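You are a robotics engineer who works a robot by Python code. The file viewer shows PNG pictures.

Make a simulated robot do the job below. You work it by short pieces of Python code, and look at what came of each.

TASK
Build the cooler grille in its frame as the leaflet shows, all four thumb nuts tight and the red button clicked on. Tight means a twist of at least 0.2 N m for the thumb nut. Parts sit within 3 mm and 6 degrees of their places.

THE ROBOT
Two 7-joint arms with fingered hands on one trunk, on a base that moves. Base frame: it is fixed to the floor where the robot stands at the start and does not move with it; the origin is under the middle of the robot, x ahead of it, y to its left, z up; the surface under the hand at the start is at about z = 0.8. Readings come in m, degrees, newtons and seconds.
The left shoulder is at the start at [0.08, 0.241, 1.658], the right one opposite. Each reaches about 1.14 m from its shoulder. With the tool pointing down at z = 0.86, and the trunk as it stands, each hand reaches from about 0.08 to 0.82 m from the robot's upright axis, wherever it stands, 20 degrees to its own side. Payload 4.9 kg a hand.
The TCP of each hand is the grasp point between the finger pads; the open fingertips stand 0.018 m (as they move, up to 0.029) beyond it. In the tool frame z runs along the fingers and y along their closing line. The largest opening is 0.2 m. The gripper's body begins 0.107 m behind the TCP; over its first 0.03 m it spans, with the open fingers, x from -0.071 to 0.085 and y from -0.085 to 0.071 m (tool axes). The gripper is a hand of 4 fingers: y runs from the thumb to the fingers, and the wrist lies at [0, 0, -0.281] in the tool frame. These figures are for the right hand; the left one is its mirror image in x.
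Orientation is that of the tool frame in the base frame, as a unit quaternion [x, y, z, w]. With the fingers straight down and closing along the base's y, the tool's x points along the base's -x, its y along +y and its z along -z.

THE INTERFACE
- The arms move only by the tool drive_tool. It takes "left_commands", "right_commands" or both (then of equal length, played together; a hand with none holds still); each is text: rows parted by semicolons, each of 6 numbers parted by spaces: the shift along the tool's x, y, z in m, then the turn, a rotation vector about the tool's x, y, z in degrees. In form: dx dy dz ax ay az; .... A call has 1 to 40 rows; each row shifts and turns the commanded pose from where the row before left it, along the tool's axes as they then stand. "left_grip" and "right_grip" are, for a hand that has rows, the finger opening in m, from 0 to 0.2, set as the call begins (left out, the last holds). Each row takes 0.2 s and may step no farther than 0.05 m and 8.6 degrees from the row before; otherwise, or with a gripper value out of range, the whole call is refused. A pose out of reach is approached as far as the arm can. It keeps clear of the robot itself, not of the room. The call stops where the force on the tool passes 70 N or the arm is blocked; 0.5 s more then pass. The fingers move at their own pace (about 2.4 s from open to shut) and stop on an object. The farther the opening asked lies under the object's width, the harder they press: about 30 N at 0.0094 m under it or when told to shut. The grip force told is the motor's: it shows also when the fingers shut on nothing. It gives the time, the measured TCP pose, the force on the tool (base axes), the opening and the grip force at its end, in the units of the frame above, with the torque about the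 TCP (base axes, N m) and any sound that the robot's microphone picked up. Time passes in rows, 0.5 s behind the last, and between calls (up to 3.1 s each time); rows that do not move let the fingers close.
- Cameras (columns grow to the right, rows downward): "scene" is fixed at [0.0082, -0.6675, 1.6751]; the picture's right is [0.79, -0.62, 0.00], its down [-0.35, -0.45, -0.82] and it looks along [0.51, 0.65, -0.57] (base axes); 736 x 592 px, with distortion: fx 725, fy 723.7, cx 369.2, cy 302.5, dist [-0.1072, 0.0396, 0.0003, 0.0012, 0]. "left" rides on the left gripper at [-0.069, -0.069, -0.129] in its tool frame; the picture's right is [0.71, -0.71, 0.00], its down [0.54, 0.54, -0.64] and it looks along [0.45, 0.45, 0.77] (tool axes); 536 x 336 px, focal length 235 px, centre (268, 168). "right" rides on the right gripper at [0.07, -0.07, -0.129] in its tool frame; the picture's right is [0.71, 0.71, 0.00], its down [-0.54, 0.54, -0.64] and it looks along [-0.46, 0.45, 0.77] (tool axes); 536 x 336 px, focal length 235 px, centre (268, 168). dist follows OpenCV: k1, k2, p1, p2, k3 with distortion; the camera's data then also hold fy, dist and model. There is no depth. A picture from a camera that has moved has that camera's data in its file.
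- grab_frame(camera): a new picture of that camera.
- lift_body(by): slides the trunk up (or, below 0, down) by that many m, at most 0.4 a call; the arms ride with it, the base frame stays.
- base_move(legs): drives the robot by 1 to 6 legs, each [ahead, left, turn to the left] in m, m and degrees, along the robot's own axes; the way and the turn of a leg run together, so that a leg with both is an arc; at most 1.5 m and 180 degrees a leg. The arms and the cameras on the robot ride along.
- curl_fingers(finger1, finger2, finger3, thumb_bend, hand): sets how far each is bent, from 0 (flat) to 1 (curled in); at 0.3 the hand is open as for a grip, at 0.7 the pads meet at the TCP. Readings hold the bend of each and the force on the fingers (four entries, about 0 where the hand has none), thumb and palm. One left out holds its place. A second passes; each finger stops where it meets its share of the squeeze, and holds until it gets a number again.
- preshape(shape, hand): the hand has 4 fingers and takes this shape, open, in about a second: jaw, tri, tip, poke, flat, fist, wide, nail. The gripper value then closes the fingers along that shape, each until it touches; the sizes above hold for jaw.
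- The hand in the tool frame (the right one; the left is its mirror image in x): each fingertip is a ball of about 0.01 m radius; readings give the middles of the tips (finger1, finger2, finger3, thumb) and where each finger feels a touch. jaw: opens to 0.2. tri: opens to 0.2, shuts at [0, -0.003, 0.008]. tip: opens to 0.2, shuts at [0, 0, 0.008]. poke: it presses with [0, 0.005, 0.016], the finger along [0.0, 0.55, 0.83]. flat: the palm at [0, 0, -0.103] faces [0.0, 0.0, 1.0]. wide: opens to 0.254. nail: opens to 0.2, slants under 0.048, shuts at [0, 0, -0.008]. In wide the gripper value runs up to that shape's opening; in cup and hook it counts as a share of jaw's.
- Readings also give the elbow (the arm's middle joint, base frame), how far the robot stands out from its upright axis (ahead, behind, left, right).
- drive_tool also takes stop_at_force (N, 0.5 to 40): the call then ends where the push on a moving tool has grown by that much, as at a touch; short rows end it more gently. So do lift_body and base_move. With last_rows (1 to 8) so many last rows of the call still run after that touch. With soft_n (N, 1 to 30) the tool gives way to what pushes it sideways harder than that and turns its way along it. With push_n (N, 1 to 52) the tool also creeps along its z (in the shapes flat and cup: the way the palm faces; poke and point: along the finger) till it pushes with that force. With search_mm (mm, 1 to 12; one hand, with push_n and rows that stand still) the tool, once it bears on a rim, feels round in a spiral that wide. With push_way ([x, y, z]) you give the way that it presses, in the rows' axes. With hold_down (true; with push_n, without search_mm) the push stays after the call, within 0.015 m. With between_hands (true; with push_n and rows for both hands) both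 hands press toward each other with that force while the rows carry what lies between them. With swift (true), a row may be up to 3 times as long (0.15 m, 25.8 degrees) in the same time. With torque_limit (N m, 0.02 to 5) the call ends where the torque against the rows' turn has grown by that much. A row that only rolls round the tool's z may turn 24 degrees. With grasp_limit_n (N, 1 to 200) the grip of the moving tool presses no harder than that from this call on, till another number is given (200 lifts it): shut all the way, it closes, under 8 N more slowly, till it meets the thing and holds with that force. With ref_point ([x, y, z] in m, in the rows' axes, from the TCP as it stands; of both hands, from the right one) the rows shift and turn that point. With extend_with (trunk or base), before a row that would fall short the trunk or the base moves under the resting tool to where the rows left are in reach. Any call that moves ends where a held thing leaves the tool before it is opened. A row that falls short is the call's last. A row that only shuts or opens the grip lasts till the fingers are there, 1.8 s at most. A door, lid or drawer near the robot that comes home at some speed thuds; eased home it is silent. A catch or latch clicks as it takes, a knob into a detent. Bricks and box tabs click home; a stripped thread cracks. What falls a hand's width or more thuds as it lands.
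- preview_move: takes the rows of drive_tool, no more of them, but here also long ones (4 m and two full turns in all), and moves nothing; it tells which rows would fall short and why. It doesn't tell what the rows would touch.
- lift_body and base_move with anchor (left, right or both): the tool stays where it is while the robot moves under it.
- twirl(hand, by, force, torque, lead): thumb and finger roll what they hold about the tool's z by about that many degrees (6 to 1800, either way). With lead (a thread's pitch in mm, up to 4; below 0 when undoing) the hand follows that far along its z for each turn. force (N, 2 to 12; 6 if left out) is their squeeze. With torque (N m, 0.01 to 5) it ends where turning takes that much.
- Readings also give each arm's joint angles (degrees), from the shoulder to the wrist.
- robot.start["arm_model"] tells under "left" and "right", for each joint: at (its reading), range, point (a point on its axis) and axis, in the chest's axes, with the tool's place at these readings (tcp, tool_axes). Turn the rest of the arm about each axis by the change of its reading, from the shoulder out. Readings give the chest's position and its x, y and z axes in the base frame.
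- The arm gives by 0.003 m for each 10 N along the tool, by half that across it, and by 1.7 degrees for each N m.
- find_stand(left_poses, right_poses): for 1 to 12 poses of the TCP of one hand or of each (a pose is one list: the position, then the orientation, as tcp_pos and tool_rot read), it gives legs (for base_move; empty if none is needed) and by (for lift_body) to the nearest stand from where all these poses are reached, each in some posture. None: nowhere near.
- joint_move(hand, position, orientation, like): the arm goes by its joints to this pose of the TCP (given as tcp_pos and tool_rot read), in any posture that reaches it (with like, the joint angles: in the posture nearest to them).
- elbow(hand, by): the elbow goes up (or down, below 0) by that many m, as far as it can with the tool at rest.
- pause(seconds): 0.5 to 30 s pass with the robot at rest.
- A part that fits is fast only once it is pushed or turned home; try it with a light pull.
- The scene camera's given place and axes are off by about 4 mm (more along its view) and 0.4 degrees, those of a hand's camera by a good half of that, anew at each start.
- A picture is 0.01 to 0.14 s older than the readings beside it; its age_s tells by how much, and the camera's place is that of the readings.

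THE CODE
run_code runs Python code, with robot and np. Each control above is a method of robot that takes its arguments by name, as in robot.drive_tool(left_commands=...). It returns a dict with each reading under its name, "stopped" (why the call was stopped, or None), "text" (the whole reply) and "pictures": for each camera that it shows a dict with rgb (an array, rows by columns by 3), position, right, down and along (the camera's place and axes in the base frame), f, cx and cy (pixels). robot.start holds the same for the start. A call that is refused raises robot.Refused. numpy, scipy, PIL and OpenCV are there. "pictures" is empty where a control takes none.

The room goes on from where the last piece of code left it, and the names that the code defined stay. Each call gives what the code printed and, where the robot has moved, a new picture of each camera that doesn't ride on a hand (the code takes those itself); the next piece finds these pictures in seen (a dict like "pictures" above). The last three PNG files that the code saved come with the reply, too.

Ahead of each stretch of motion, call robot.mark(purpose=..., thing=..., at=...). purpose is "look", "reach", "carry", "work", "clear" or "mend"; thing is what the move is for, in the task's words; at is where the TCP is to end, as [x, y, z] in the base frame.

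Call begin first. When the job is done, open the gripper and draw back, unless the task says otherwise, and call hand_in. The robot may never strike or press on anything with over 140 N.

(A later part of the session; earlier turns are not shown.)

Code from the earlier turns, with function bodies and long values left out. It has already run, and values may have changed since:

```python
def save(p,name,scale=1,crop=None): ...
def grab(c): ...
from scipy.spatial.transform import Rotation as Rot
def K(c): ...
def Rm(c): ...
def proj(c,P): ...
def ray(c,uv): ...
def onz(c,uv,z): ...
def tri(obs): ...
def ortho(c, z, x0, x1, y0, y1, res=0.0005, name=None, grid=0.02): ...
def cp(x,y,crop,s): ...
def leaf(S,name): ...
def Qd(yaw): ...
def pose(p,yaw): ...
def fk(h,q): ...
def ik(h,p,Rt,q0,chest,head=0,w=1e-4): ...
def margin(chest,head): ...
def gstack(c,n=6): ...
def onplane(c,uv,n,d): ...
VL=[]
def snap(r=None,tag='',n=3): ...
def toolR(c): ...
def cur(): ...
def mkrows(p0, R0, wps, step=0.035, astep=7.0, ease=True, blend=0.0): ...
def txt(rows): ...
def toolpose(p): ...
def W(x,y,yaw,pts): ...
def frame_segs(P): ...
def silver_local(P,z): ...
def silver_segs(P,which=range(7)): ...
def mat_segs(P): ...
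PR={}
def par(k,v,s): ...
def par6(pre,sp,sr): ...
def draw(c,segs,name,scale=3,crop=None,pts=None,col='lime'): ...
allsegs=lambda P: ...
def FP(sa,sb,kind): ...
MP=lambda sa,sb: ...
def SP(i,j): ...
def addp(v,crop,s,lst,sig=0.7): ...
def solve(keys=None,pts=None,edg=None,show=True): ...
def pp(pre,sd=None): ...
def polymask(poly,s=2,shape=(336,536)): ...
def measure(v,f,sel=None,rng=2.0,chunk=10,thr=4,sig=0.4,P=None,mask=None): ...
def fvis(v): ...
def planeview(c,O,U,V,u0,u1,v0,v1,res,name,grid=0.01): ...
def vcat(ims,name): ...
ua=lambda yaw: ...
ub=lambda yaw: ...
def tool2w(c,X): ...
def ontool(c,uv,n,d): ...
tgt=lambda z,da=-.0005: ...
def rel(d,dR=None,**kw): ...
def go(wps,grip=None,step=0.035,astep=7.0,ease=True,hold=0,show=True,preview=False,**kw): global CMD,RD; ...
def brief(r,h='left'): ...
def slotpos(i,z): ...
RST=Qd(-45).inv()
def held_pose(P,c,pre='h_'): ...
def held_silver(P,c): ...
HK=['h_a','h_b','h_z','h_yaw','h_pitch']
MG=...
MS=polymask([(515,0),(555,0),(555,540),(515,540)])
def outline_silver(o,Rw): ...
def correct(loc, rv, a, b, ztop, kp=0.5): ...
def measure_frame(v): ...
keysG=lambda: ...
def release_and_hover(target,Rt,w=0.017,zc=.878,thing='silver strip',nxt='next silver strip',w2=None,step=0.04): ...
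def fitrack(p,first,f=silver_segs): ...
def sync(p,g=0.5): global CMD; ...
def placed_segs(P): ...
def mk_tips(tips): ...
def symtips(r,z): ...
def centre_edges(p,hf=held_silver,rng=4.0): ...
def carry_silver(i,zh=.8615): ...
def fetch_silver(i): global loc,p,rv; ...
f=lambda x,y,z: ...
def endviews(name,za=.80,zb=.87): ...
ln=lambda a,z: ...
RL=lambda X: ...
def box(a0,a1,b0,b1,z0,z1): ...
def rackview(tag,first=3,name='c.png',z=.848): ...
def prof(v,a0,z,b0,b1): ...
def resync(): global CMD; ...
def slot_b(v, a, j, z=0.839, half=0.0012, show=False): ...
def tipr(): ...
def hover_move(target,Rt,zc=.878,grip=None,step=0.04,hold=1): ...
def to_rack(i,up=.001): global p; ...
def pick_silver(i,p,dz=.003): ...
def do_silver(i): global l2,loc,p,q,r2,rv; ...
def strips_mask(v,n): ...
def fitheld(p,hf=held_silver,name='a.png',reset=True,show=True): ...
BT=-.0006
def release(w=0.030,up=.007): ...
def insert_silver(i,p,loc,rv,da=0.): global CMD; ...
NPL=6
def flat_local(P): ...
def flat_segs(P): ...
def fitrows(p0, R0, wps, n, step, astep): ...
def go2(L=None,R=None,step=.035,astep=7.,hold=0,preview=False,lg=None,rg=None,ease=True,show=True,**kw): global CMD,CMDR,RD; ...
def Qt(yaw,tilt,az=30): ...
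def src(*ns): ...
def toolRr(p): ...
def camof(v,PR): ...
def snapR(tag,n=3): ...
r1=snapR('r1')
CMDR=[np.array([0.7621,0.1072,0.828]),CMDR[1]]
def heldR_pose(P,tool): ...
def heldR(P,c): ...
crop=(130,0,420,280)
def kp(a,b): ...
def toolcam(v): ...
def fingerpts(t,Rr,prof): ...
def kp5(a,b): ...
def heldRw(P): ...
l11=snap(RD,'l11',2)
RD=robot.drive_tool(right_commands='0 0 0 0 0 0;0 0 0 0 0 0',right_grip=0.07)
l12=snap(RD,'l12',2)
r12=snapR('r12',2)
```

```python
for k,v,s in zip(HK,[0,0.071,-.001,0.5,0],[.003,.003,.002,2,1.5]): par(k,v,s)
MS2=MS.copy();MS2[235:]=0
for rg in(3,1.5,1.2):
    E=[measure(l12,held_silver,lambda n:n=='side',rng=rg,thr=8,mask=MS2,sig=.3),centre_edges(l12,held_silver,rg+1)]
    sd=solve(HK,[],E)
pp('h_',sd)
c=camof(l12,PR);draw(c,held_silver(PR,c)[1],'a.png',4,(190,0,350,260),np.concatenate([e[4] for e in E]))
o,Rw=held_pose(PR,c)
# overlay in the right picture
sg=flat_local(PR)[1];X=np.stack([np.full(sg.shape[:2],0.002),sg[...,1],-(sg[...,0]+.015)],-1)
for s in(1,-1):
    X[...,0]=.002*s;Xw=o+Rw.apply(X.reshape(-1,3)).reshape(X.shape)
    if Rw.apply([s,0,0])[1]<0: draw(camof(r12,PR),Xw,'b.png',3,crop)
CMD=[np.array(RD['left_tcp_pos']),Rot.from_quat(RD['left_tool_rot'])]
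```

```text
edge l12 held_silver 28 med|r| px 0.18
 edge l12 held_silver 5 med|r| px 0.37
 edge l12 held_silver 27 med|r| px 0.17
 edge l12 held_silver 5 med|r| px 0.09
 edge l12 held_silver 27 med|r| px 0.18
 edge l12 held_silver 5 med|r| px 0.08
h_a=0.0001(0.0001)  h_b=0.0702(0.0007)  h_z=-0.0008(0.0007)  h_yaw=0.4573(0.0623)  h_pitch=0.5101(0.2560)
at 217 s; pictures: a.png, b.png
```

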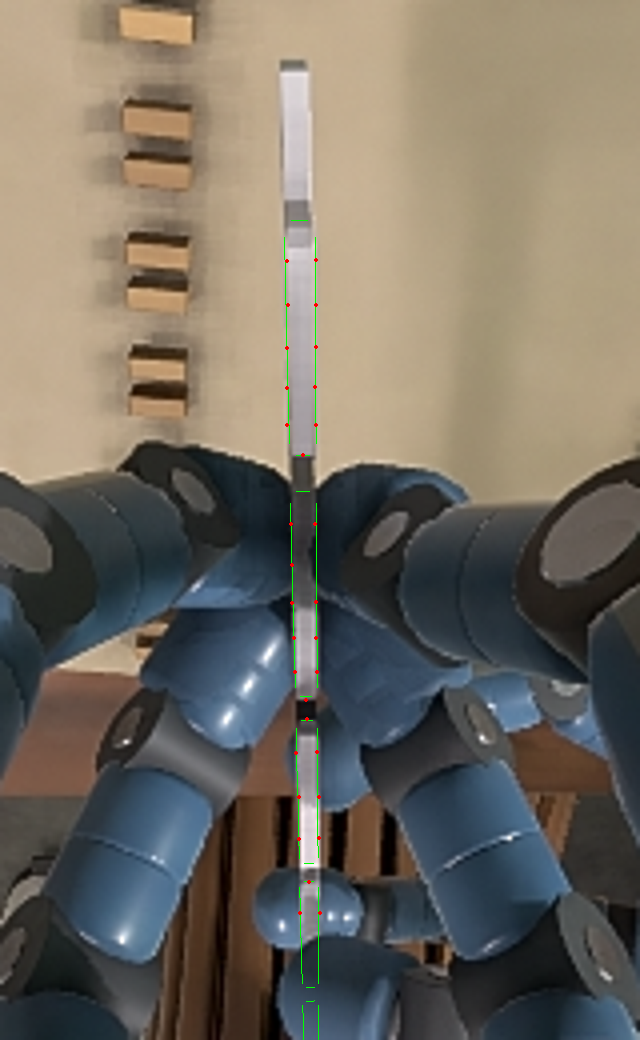

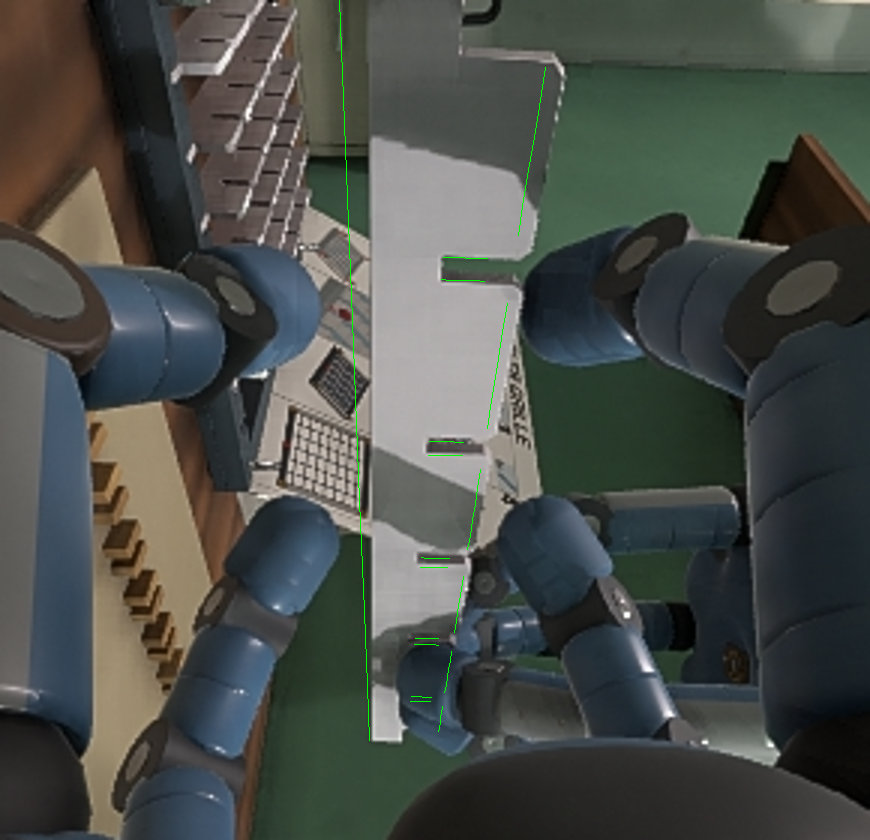

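```python
par('h_pitch',1.3,.25);sd=solve(HK,[],E,show=False);pp('h_',sd)
for k,s in zip(HK,[.001,.0012,.001,.7,.4]): par(k,PR[k],s)
def tool_for(o,Rw_):  # tool pose that puts the held thing at origin o with axes Rw_
    Rn=Rw_*Rot.from_euler('zx',[PR['h_yaw'],PR['h_pitch']],degrees=True).inv()
    return o-Rn.apply([PR['h_a'],PR['h_b'],PR['h_z']]),Rn*RST.inv()
Rf=Rot.from_euler('z',PR['f_yaw'],degrees=True)
T0,Rt=tool_for(slotpos(6,.8615)+BT*ub(PR['f_yaw']),Rf);print(T0)
p0=CMD[0].copy()
Lw3=[(p0+[0,.012,0],CMD[1]),(np.array([.715,.27,.925]),Qd(15)),(T0+[0,-.035,.040],Rt),(T0+[0,0,.028],Rt),(T0,Rt)]
Rw3=[(np.array([.575,.04,.935]),CMDR[1]),(np.array([.50,-.10,.95]),Rot.from_euler('x',65,degrees=True)*Qd(-43)),(np.array([.33,-.33,.93]),Rot.from_euler('x',25,degrees=True)*Qd(-38)),(np.array([.22,-.45,.84]),Qd(-33))]
go2(None,Rw3[:1],step=.03,preview=True)
cs=CMDR;CMDR=list(Rw3[0]);
print(len(mkrows(*CMD,Lw3,.022,6.)),len(mkrows(*CMDR,Rw3[1:],.04,7.)));CMDR=cs
go2(Lw3,Rw3,step=.03,astep=6.,preview=True)
```

```text
h_a=0.0001(0.0001)  h_b=0.0711(0.0006)  h_z=-0.0018(0.0006)  h_yaw=0.4541(0.0631)  h_pitch=0.9879(0.1934)
[0.72992044 0.43939967 0.8644794 ]
5 every row is in reach
right fingertips at the last pose, as now bent (base frame): [[0.544, 0.049, 0.965], [0.606, 0.048, 0.968], [0.608, 0.048, 0.904], [0.545, 0.05, 0.902]]
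21 17
26 every row is in reach
left fingertips at the last pose, as now bent (base frame): [[0.741, 0.431, 0.857], [0.74, 0.448, 0.858], [0.721, 0.446, 0.857], [0.723, 0.429, 0.857]]
right fingertips at the last pose, as now bent (base frame): [[0.184, -0.426, 0.833], [0.245, -0.412, 0.833], [0.259, -0.474, 0.833], [0.196, -0.488, 0.832]]
at 217 s; pictures: scene
```

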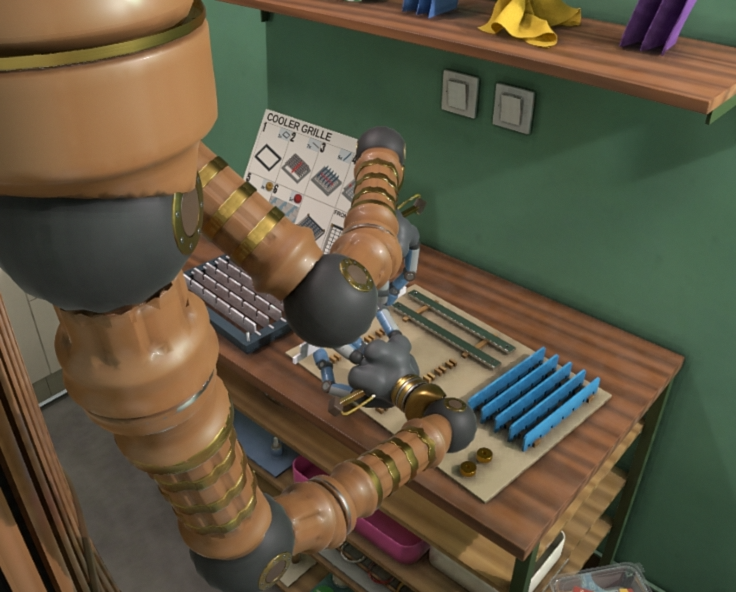

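```python
robot.mark(purpose='carry',thing='silver strip 7',at=[float(T0[0]),float(T0[1]),.841])
go2(Lw3,Rw3,step=.03,astep=6.,hold=2)
def fitheld(p,hf=held_silver,name='a.png',reset=False,show=True,ms=None):
    par6('v'+p['tag']+'_',.0004,.08);p['mask']=MG;ms=MS2 if ms is None else ms
    gk=['g%d_a'%i for i in range(NPL)]
    for k in gk: par(k,0,.0004)
    ks=HK+[k for k in PR if k.startswith('v'+p['tag']+'_')]+gk
    mk=MG&(1-strips_mask(p,NPL))&(1-MS)
    for rg in (3.0,1.5,1.2):
        E=[measure(p,hf,lambda n:n=='side',rng=rg,thr=8,mask=ms,sig=.3),centre_edges(p,hf,rg+.5),measure(p,frame_segs,fvis(p),rng=min(rg,1.6),mask=mk),measure(p,placed_segs,lambda n:n.startswith('side'),rng=min(rg,2),thr=15,sig=.6)]
        sd=solve(ks,[],E,show=show and rg<1.3)
    pp('h_')
    c=camof(p,PR);o,Rw=held_pose(PR,c)
    loc=W(0,0,-PR['f_yaw'],o-[PR['f_x'],PR['f_y'],0]);rv=(Rot.from_euler('z',-PR['f_yaw'],degrees=True)*Rw).as_rotvec(degrees=True)
    print('held in frame: mm',(loc*1e3).round(2).tolist(),'rot',rv.round(2),' tool-cmd mm',((c['tool'][0]-CMD[0])*1e3).round(1))
    if name: draw(c,np.concatenate([hf(PR,c)[1],frame_segs(PR)[1]]),name,3,(0,0,536,300),np.concatenate([e[4] for e in E]))
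    return loc,rv,E
p=snap(RD,'m1',3);loc,rv,E=fitheld(p)
```

```text
t 223.3  pos [0.7311, 0.4372, 0.8642] F [-0.1, -1.0, -0.1] T [-0.01, 0.0, 0.0] w 0.0058 gf 12.4 ff [14.8, 11.1, 11.7, 16.5, 0.0]
   q [-11.0, 30.6, 72.1, 90.9, -28.8, -100.6, -0.2] tips [[-12.6, 0.2, 7.7], [-1.2, 11.3, 8.0], [12.2, -1.3, 7.5], [-0.1, -11.8, 7.9]]
   >> left_touch: [[-0.0077, -0.004, 0.0079], [0.0031, 0.0072, 0.0079], [0.0068, 0.0019, 0.0073], [-0.0034, -0.0066, 0.0082]]
   >> right joints allow a turn about the tool's z of: [130.0, -130.0]
    left err mm [ 1.2 -2.2 -0.3] deg [-0.07  0.23  0.11]
t 223.3  pos [0.2208, -0.4502, 0.8408] F [-0.4, 0.0, -0.6] T [-0.01, 0.03, 0.0] w 0.0682 gf 0.1 ff [0.0, 0.0, 0.0, 0.0, 0.1]
   q [-41.6, -55.8, 33.9, 132.8, 27.9, -83.3, -53.1] tips [[44.6, -0.4, 8.4], [0.0, 45.4, 8.3], [-44.7, 0.5, 7.7], [0.0, -44.6, 8.5]]
   >> left_touch: [[-0.0077, -0.004, 0.0079], [0.0031, 0.0072, 0.0079], [0.0068, 0.0019, 0.0073], [-0.0034, -0.0066, 0.0082]]
   >> right joints allow a turn about the tool's z of: [130.0, -130.0]
    right err mm [ 0.8 -0.2  0.8] deg [0.24 0.41 0.37]
 edge m1 held_silver 27 med|r| px 0.1
 edge m1 held_silver 10 med|r| px 0.22
 edge m1 frame_segs 48 med|r| px 0.23
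 edge m1 placed_segs 56 med|r| px 0.06
h_a=0.0006  h_b=0.0707  h_z=-0.0016  h_yaw=-0.0898  h_pitch=0.6579
held in frame: mm [96.1, -3.1, 861.33] rot [-0.4   0.18 -0.49]  tool-cmd mm [ 0.7 -2.  -0.2]
at 223 s; pictures: scene, a.png
```

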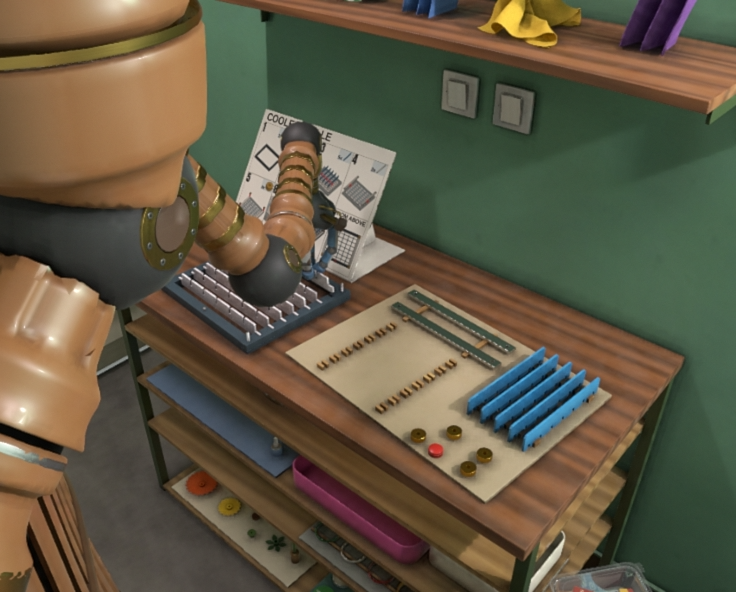

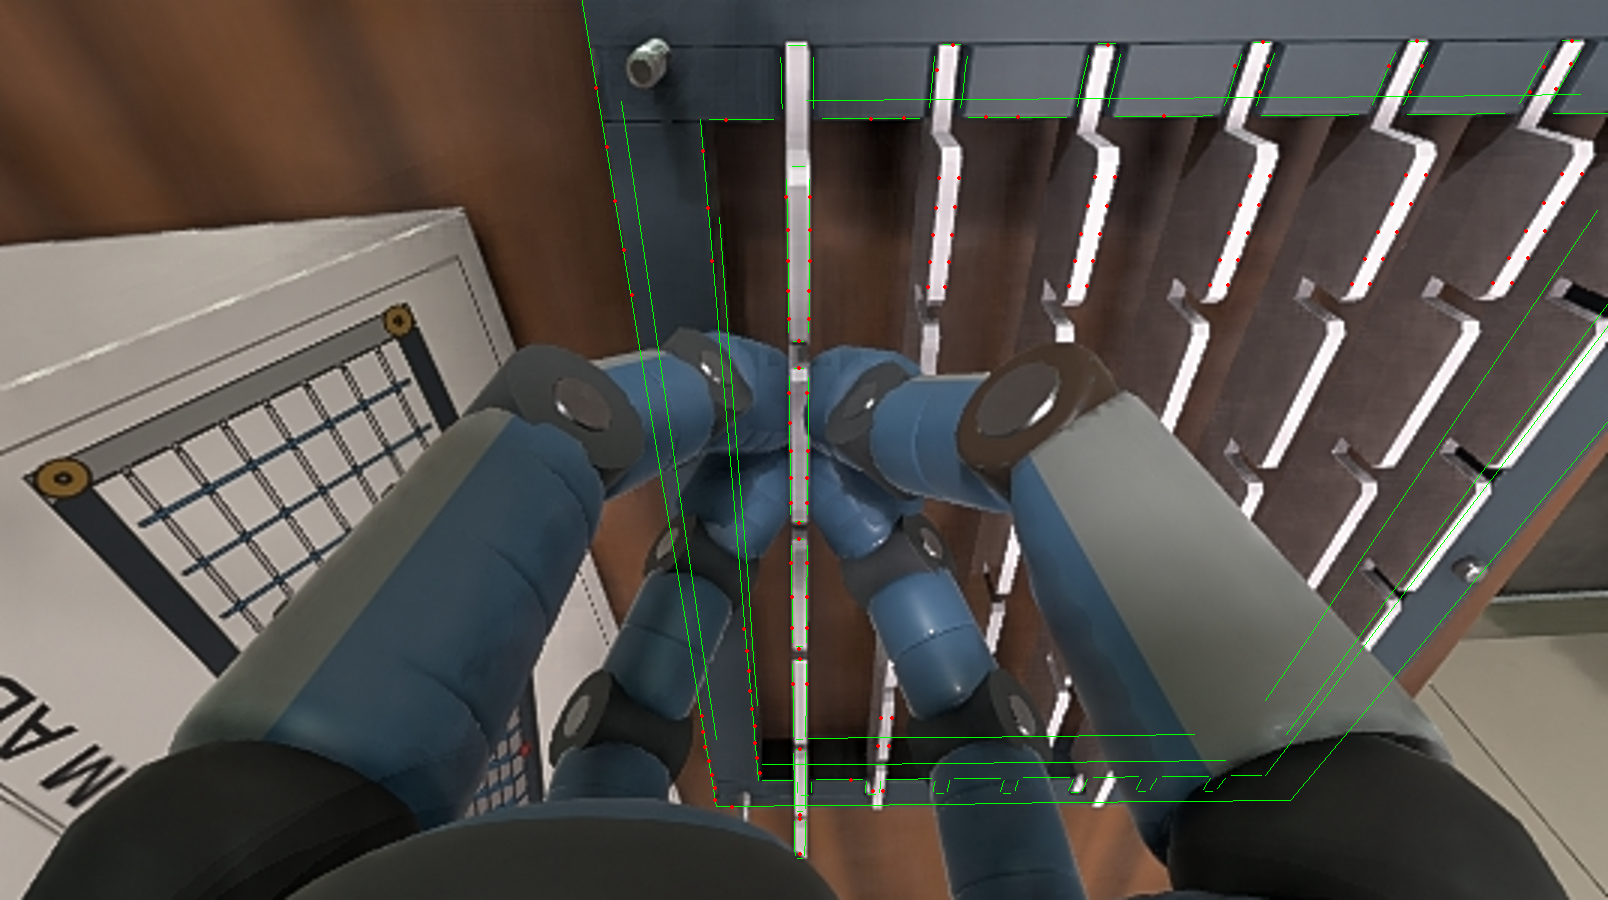

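```python
def aim(p,o,Rw_,al=1.0,ar=1.0):
    t,Rr=camof(p,PR)['tool'];T,R_=tool_for(o,Rw_)
    e=(CMD[1]*Rr.inv()).as_rotvec()
    return T+al*(CMD[0]-t),Rot.from_rotvec(e*ar)*R_
def fpos(a,b,z): return W(PR['f_x'],PR['f_y'],PR['f_yaw'],[a,b,z])
for k,s in zip(HK,[.0005,.0007,.0007,.4,.3]): par(k,PR[k],s)
P1,R1=aim(p,fpos(3*PR['f_pi'],BT,.857),Rf,al=.6)
go([(P1,R1)],step=.003,ease=False,show=False)
q=snap(RD,'m2',3);loc,rv,E=fitheld(q,show=False)
```

```text
err mm [ 1.1 -0.6  0.4] deg [-0.13 -0.    0.12]
h_a=0.0007  h_b=0.0706  h_z=-0.0016  h_yaw=-0.1314  h_pitch=0.5704
held in frame: mm [94.66, 0.03, 857.4] rot [-0.08 -0.19 -0.02]  tool-cmd mm [-0.1 -0.5  0.2]
at 224 s; pictures: scene, a.png
```

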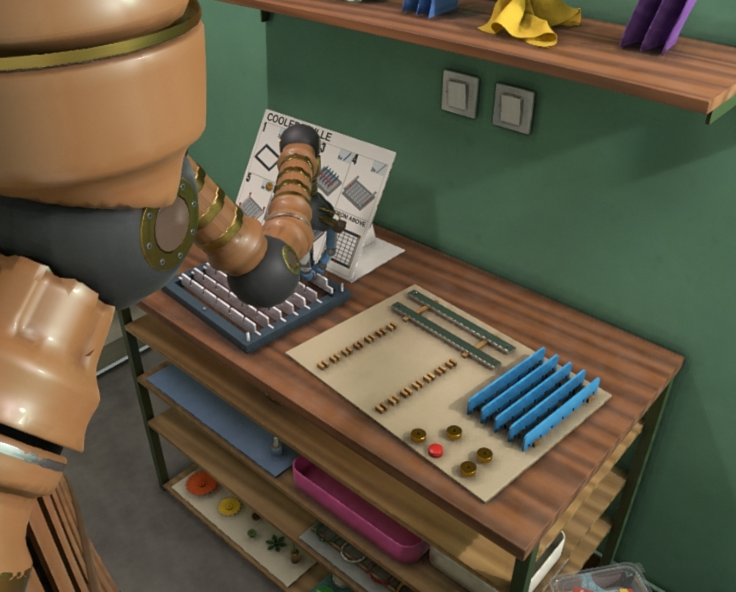

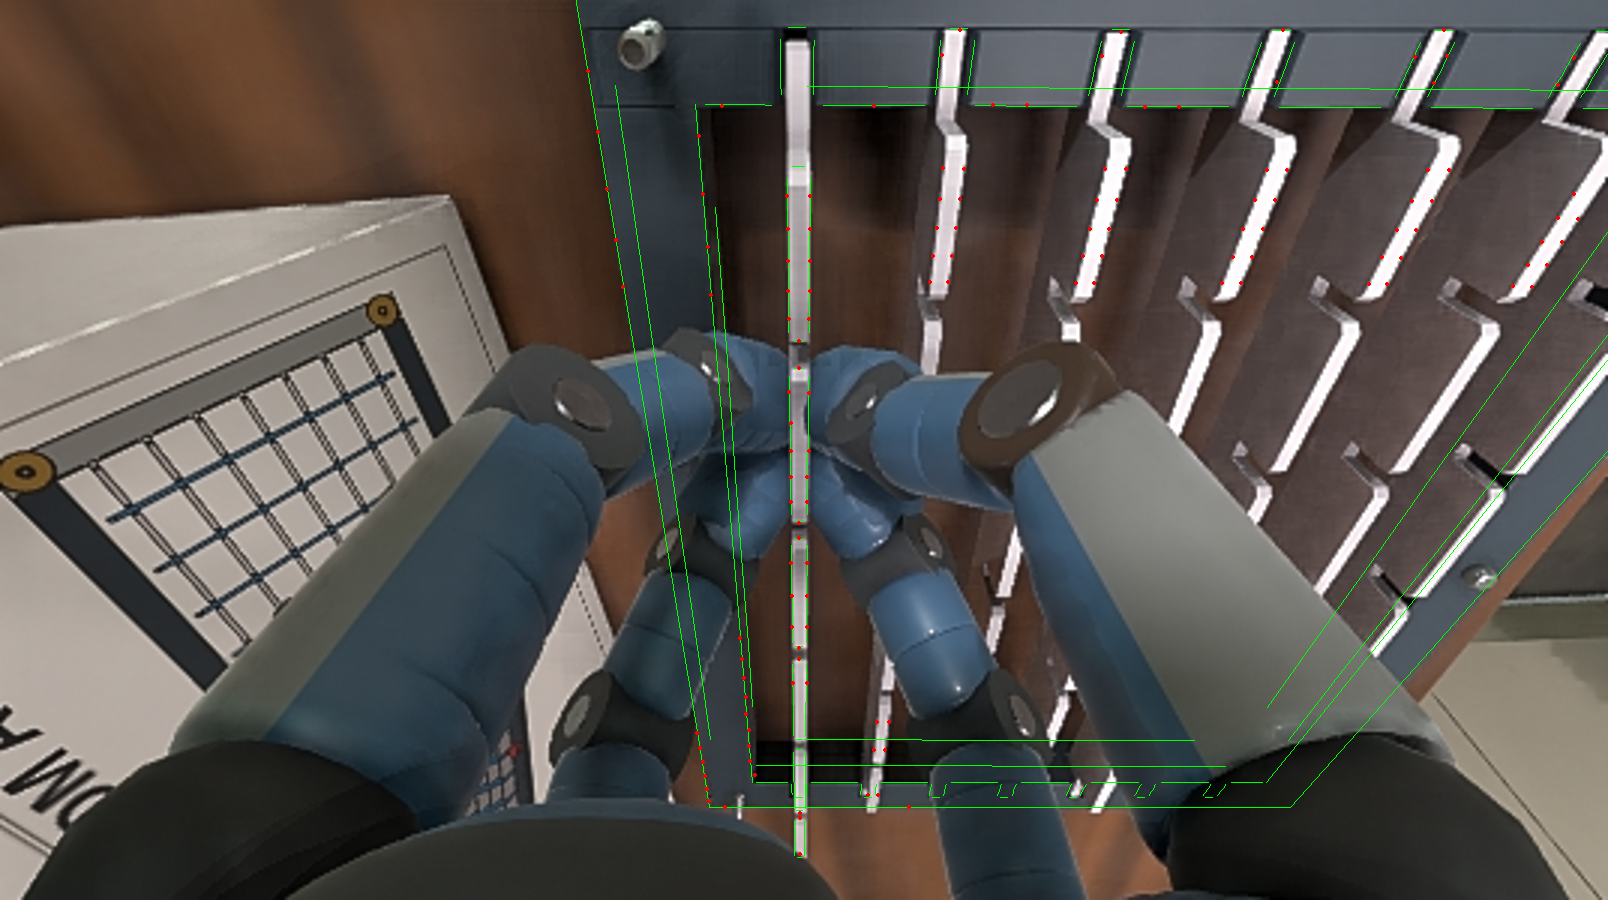

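```python
P1,R1=aim(q,fpos(3*PR['f_pi'],BT,.855),Rf);R1=CMD[1]
go([(P1,R1),(P1-[0,0,.008],R1)],step=.0018,ease=False,stop_at_force=5)
par('h_pitch',PR['h_pitch'],1.)
q=snap(RD,'m3',3);loc,rv,E=fitheld(q,show=False)
```

```text
t 225.9  pos [0.7308, 0.4386, 0.851] F [0.5, 0.2, 1.3] T [-0.03, -0.03, -0.01] w 0.0059 gf 12.3 ff [15.5, 10.9, 11.1, 16.9, 0.1]
   q [-11.2, 29.9, 72.6, 89.8, -28.0, -98.8, 0.7] tips [[-12.6, 0.2, 7.7], [-1.5, 12.6, 6.4], [11.8, -1.2, 7.6], [-0.1, -11.8, 7.9]]
   >> left_touch: [[-0.0088, -0.0044, 0.0085], [0.0029, 0.0077, 0.0077], [0.0076, 0.0021, 0.0071], [-0.0033, -0.0077, 0.008]]
   err mm [ 0.7 -1.8  1.9] deg [-0.17 -0.11  0.12]
h_a=0.0006  h_b=0.0705  h_z=-0.0020  h_yaw=-0.1348  h_pitch=-0.2633
held in frame: mm [95.01, -1.09, 846.86] rot [-0.82 -0.18  0.01]  tool-cmd mm [-0.1 -1.   0.5]
at 226 s; pictures: scene, a.png
```

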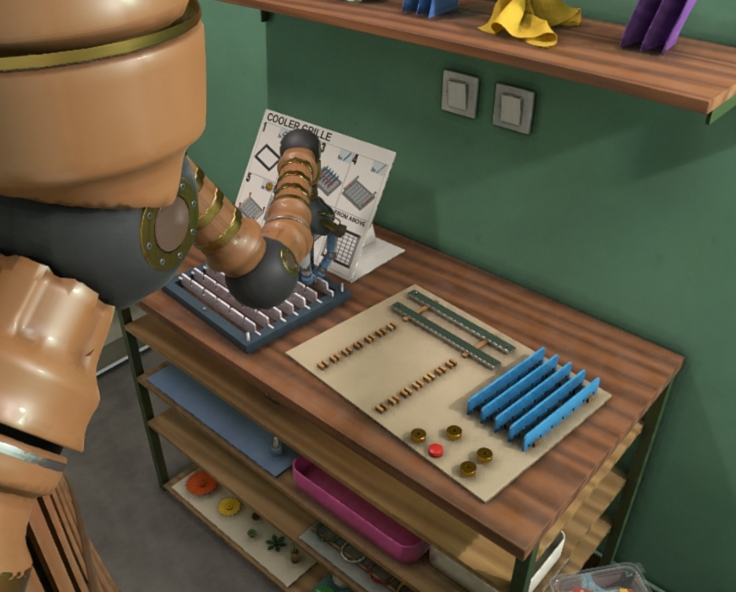

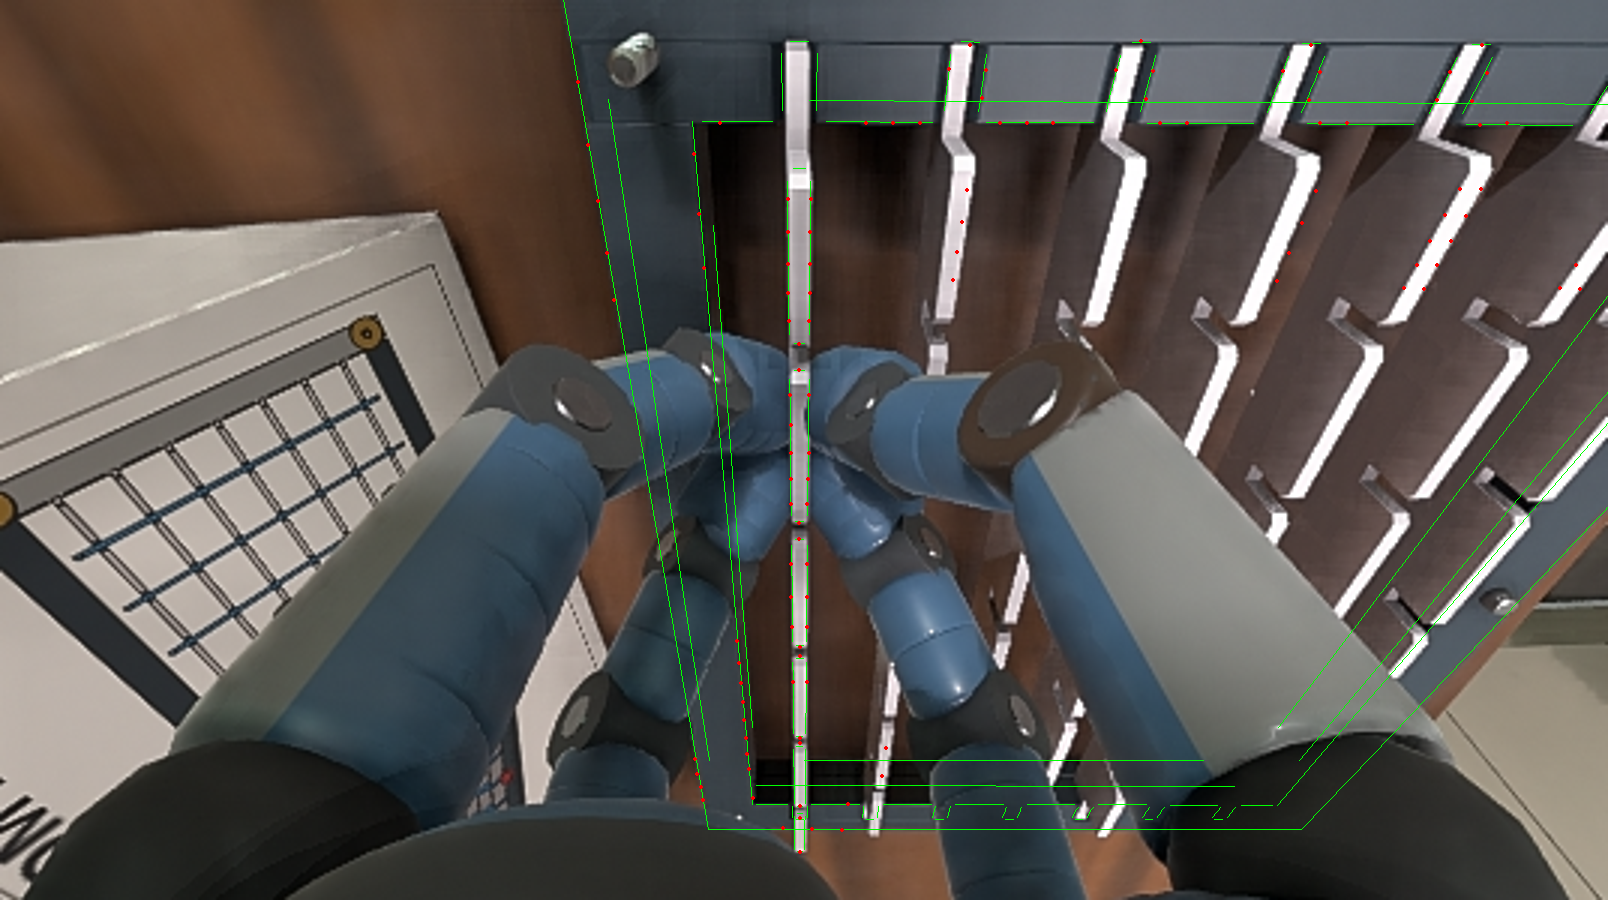

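```python
P1=CMD[0]+.0007*ub(PR['f_yaw'])+[0,0,-.002]
go([(P1,CMD[1]),(P1-[0,0,.0075],CMD[1])],step=.0018,ease=False,stop_at_force=6)
par('h_pitch',PR['h_pitch'],1.)
q=snap(RD,'m4',3);loc,rv,E=fitheld(q,show=False)
```

```text
t 227.6  pos [0.7305, 0.4388, 0.842] F [1.2, -0.1, 0.0] T [0.01, -0.03, 0.03] w 0.0065 gf 11.9 ff [15.7, 11.1, 11.6, 16.6, 0.0]
   q [-11.2, 29.6, 72.7, 88.7, -27.6, -97.6, 1.0] tips [[-12.6, 0.2, 7.7], [-1.5, 12.6, 6.4], [11.9, 0.4, 7.8], [-0.1, -11.8, 7.9]]
   >> left_touch: [[-0.0082, -0.0041, 0.008], [0.002, 0.007, 0.0082], [0.0074, 0.0033, 0.0067], [-0.0034, -0.0071, 0.0088]]
   err mm [ 0.5 -2.3  2.4] deg [-0.13 -0.    0.02]
h_a=0.0007  h_b=0.0704  h_z=-0.0014  h_yaw=-0.1082  h_pitch=0.4109
held in frame: mm [94.81, -1.7, 839.12] rot [-0.28 -0.23 -0.06]  tool-cmd mm [-0.4 -2.2  1.8]
at 228 s; pictures: scene, a.png
```

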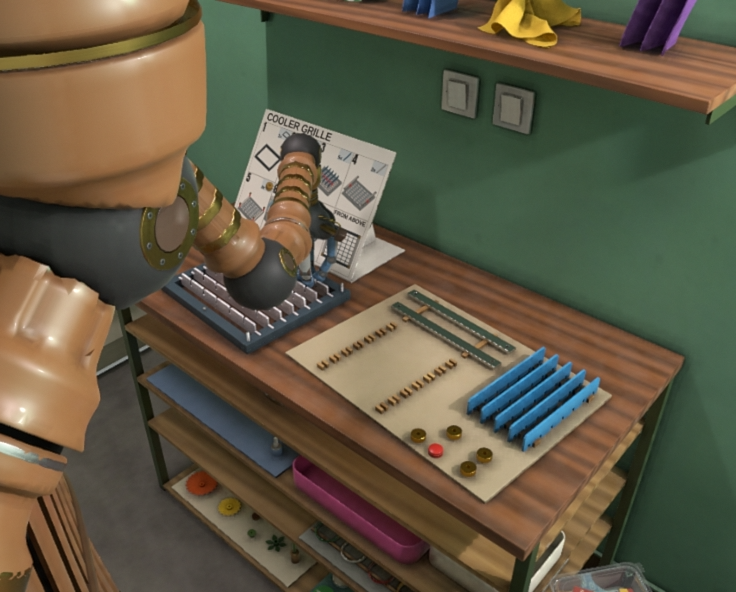

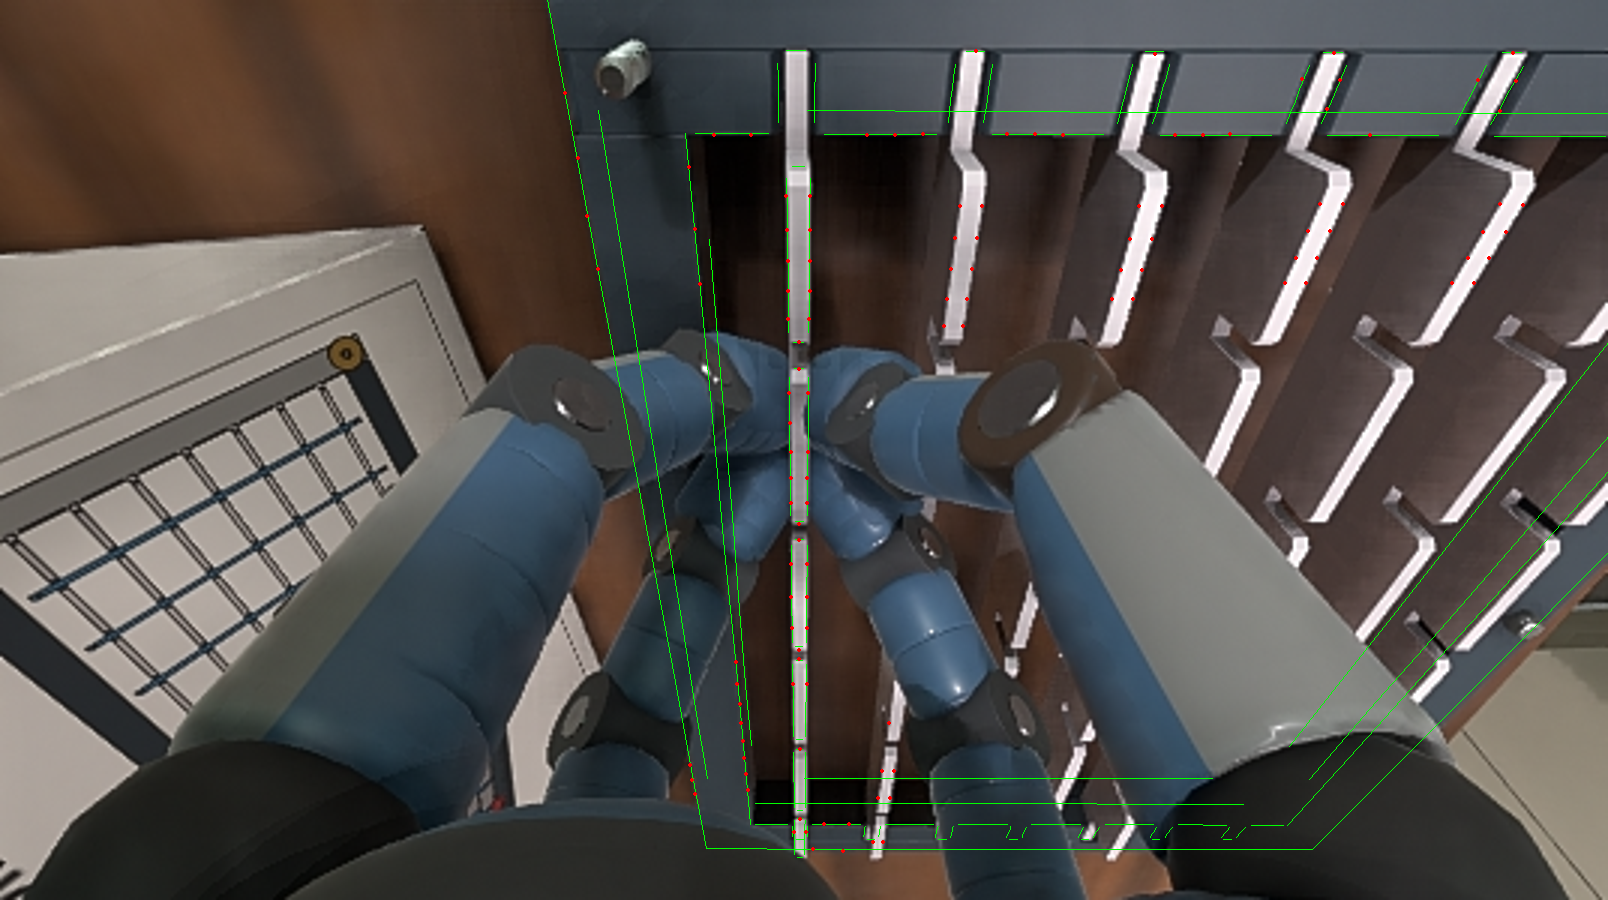

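```python
robot.mark(purpose='clear',thing='silver strip 7',at=[float(CMD[0][0]),float(CMD[0][1]),.87])
ok=release(w=.032,up=.009);print(ok);brief(RD)
NPL=7
sc=gstack('scene',6);sc['cal']='sc';save(sc,'b.png',5,(450,330,620,470))
q=snap(RD,'m5',4);par6('vm5_',.0004,.08);save(q,'a.png',3,(0,0,536,300))
```

```text
err mm [ 0.8 -0.   1.2] deg [-0.13 -0.    0.12]
   released: r [27.1 25.8 24.6 26.9] ff [0.1, 0.0, 0.0, 0.1, 0.0, 0.0]
True
t 228.9  pos [0.7308, 0.4411, 0.8498] F [-0.2, 0.9, -0.5] T [-0.02, 0.02, -0.01] w 0.0326 gf 0.0 ff [0.1, 0.0, 0.0, 0.0, 0.0]
   q [-11.3, 29.7, 72.5, 89.8, -27.8, -98.7, 0.8] tips [[-27.1, -0.3, 7.8], [-0.2, 25.8, 8.8], [24.6, 0.5, 7.7], [-0.2, -26.9, 8.0]]
at 229 s; pictures: scene, b.png, a.png
```

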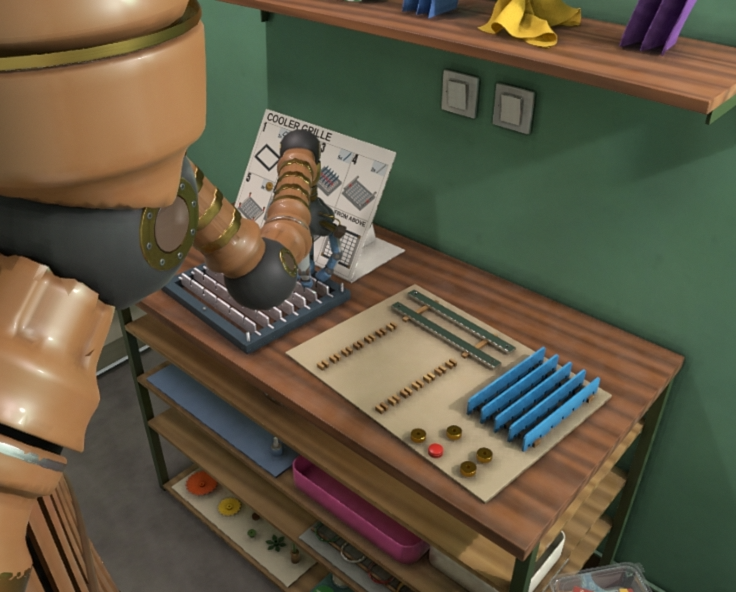

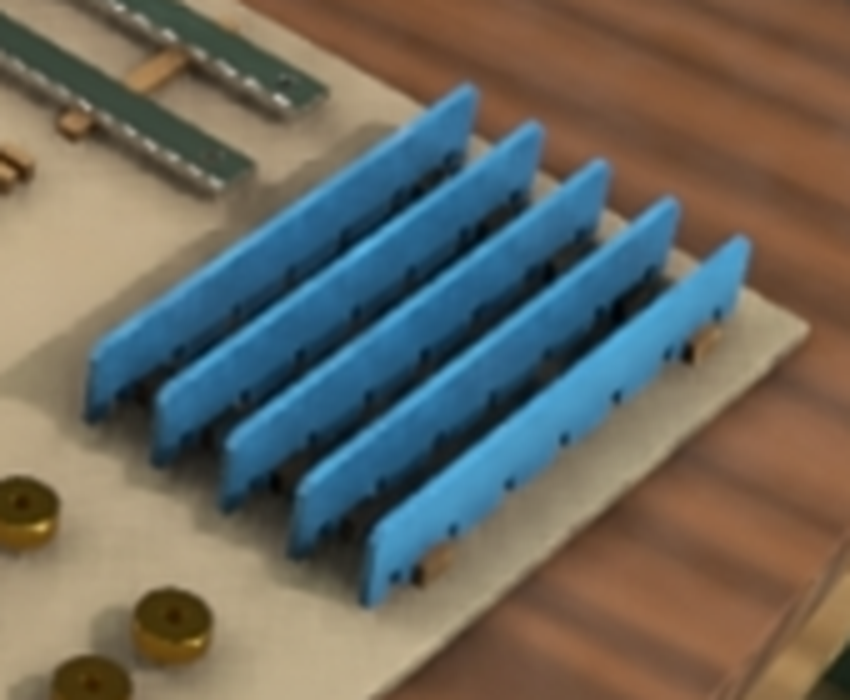

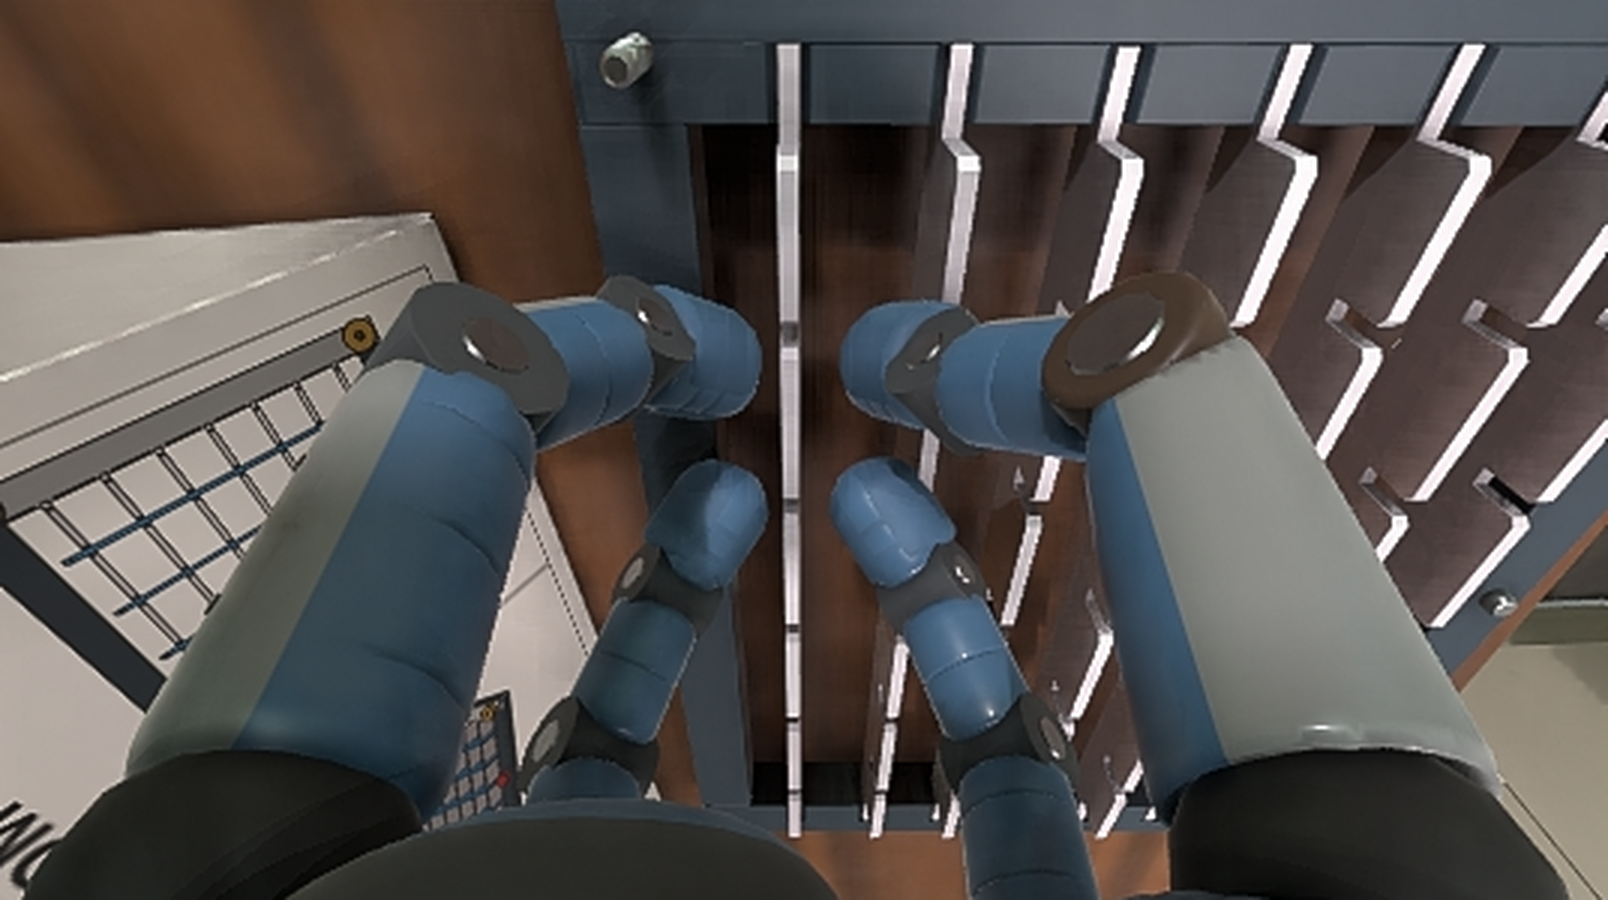

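```python
for k,v,s in(('u_x',.831,.006),('u_y',-.1125,.006),('u_yaw',4.2,.5),('u_pi',.030,.001),('u_z',.8365,.001),('u_L',.1055,.004),('u_t',.004,.0002)): par(k,v,s)
def brack_segs(P):
    nm=[];G=[];L=P['u_L'];t=P['u_t']/2;z=P['u_z']
    for i in range(5):
        b=(2-i)*P['u_pi']+P.get('u%d_b'%i,0);a=P.get('u%d_a'%i,0)
        for n,A,B in(('far',[-L+.005,t,z],[L-.005,t,z]),('near',[-L+.005,-t,z],[L-.005,-t,z]),('e0',[-L,t,z-.004],[-L,t,z-.022]),('e1',[L,-t,z-.004],[L,-t,z-.02]),('bot',[-L+.002,-t,.8073],[L-.002,-t,.8073])):
            nm.append(n+str(i));G.append(np.array([A,B])+[a,b,0])
    return nm,W(P['u_x'],P['u_y'],P['u_yaw'],np.array(G))
cs=camof(sc,PR)
for rg in(4,2.5,1.5):
    E=[measure(sc,brack_segs,lambda n:n[:2] in('fa','e0','e1'),rng=rg,thr=6)];sd=solve(['u_x','u_y','u_yaw','u_pi','u_L'],[],E)
pp('u_',sd)
draw(cs,brack_segs(PR)[1],'a.png',6,(450,330,620,470),E[0][4])
O=W(PR['u_x'],PR['u_y'],PR['u_yaw'],[0,-2*PR['u_pi']-.002,.8073])
planeview(cs,O,ua(PR['u_yaw']),[0,0,1],-.125,.125,-.01,.04,.0002,'b.png')
```

```text
edge sc brack_segs 55 med|r| px 0.11
 edge sc brack_segs 55 med|r| px 0.04
 edge sc brack_segs 55 med|r| px 0.03
u_x=0.8379(0.0005)  u_y=-0.1064(0.0001)  u_yaw=4.2467(0.1095)  u_pi=0.0302(0.0001)  u_z=0.8365  u_L=0.1104(0.0006)  u_t=0.0040
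at 229 s; pictures: a.png, b.png
```

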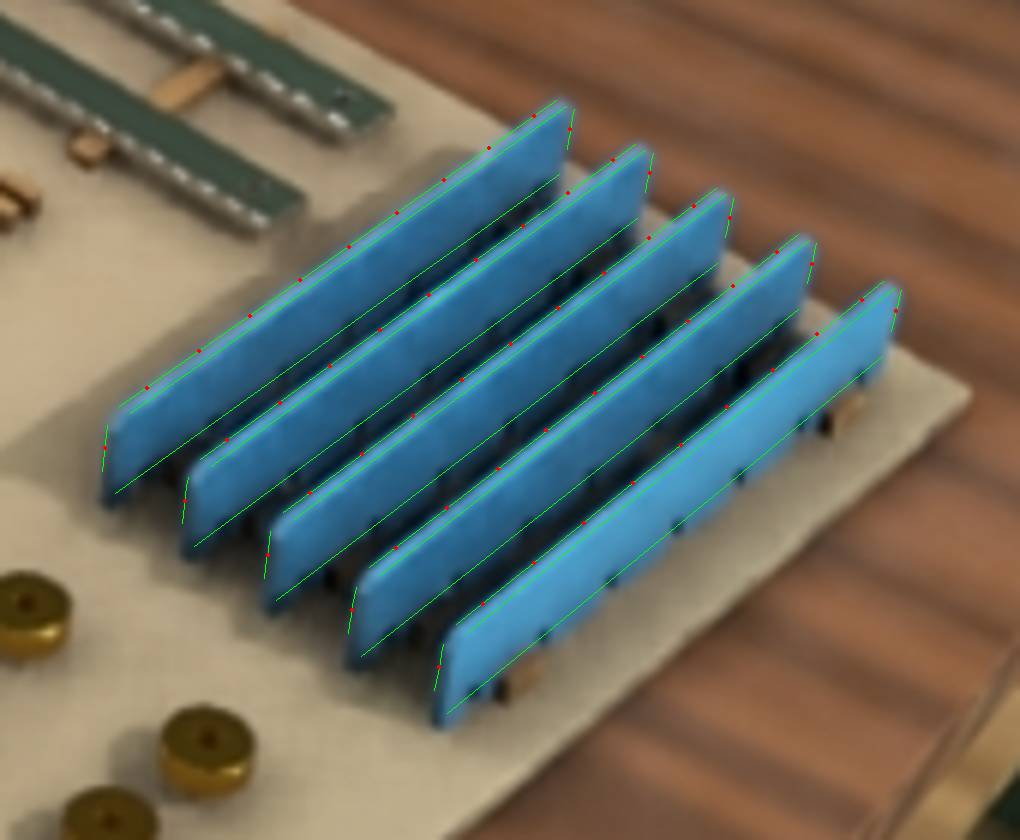

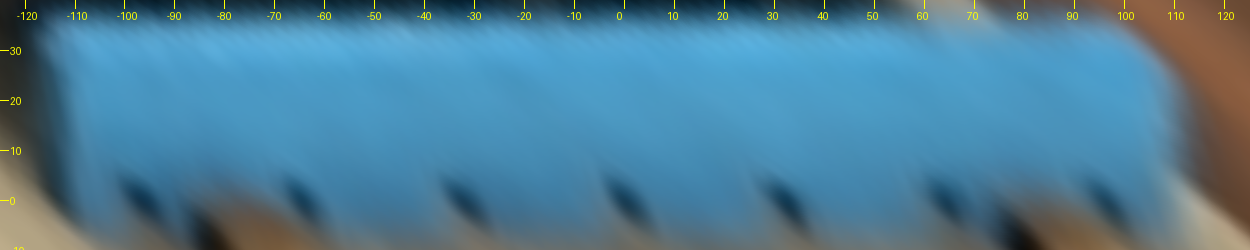

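```python
par('u_z',.842,.004);PR['u_x']=.832;PR['u_y']=-.111
for rg in(3,2,1.5):
    E=[measure(sc,brack_segs,lambda n:n[:2] in('fa','e0','e1') or n=='bot4',rng=rg,thr=5)];sd=solve(['u_x','u_y','u_yaw','u_pi','u_L','u_z'],[],E)
pp('u_',sd)
draw(cs,brack_segs(PR)[1],'a.png',6,(450,330,620,470),E[0][4])
O=W(PR['u_x'],PR['u_y'],PR['u_yaw'],[0,-2*PR['u_pi']-.002,.8073])
planeview(cs,O,ua(PR['u_yaw']),[0,0,1],-.125,.125,-.01,.045,.0002,'b.png')
# earlier left views that saw the blue strips
for v in VL:
    c=camof(v,PR);u=proj(c,W(PR['u_x'],PR['u_y'],PR['u_yaw'],[0,.06,.825]))
    if 0<u[0]<536 and 0<u[1]<260: print(v['tag'],u.round())
u=proj(camof(r1,PR),W(PR['u_x'],PR['u_y'],PR['u_yaw'],[0,.06,.825]));print(u)
```

```text
edge sc brack_segs 64 med|r| px 0.05
 edge sc brack_segs 64 med|r| px 0.04
 edge sc brack_segs 63 med|r| px 0.05
u_x=0.8315(0.0007)  u_y=-0.1108(0.0004)  u_yaw=4.2461(0.1022)  u_pi=0.0299(0.0001)  u_z=0.8430(0.0006)  u_L=0.1095(0.0006)  u_t=0.0040
[ 173.89845699 -254.12477863]
at 229 s; pictures: a.png, b.png
```

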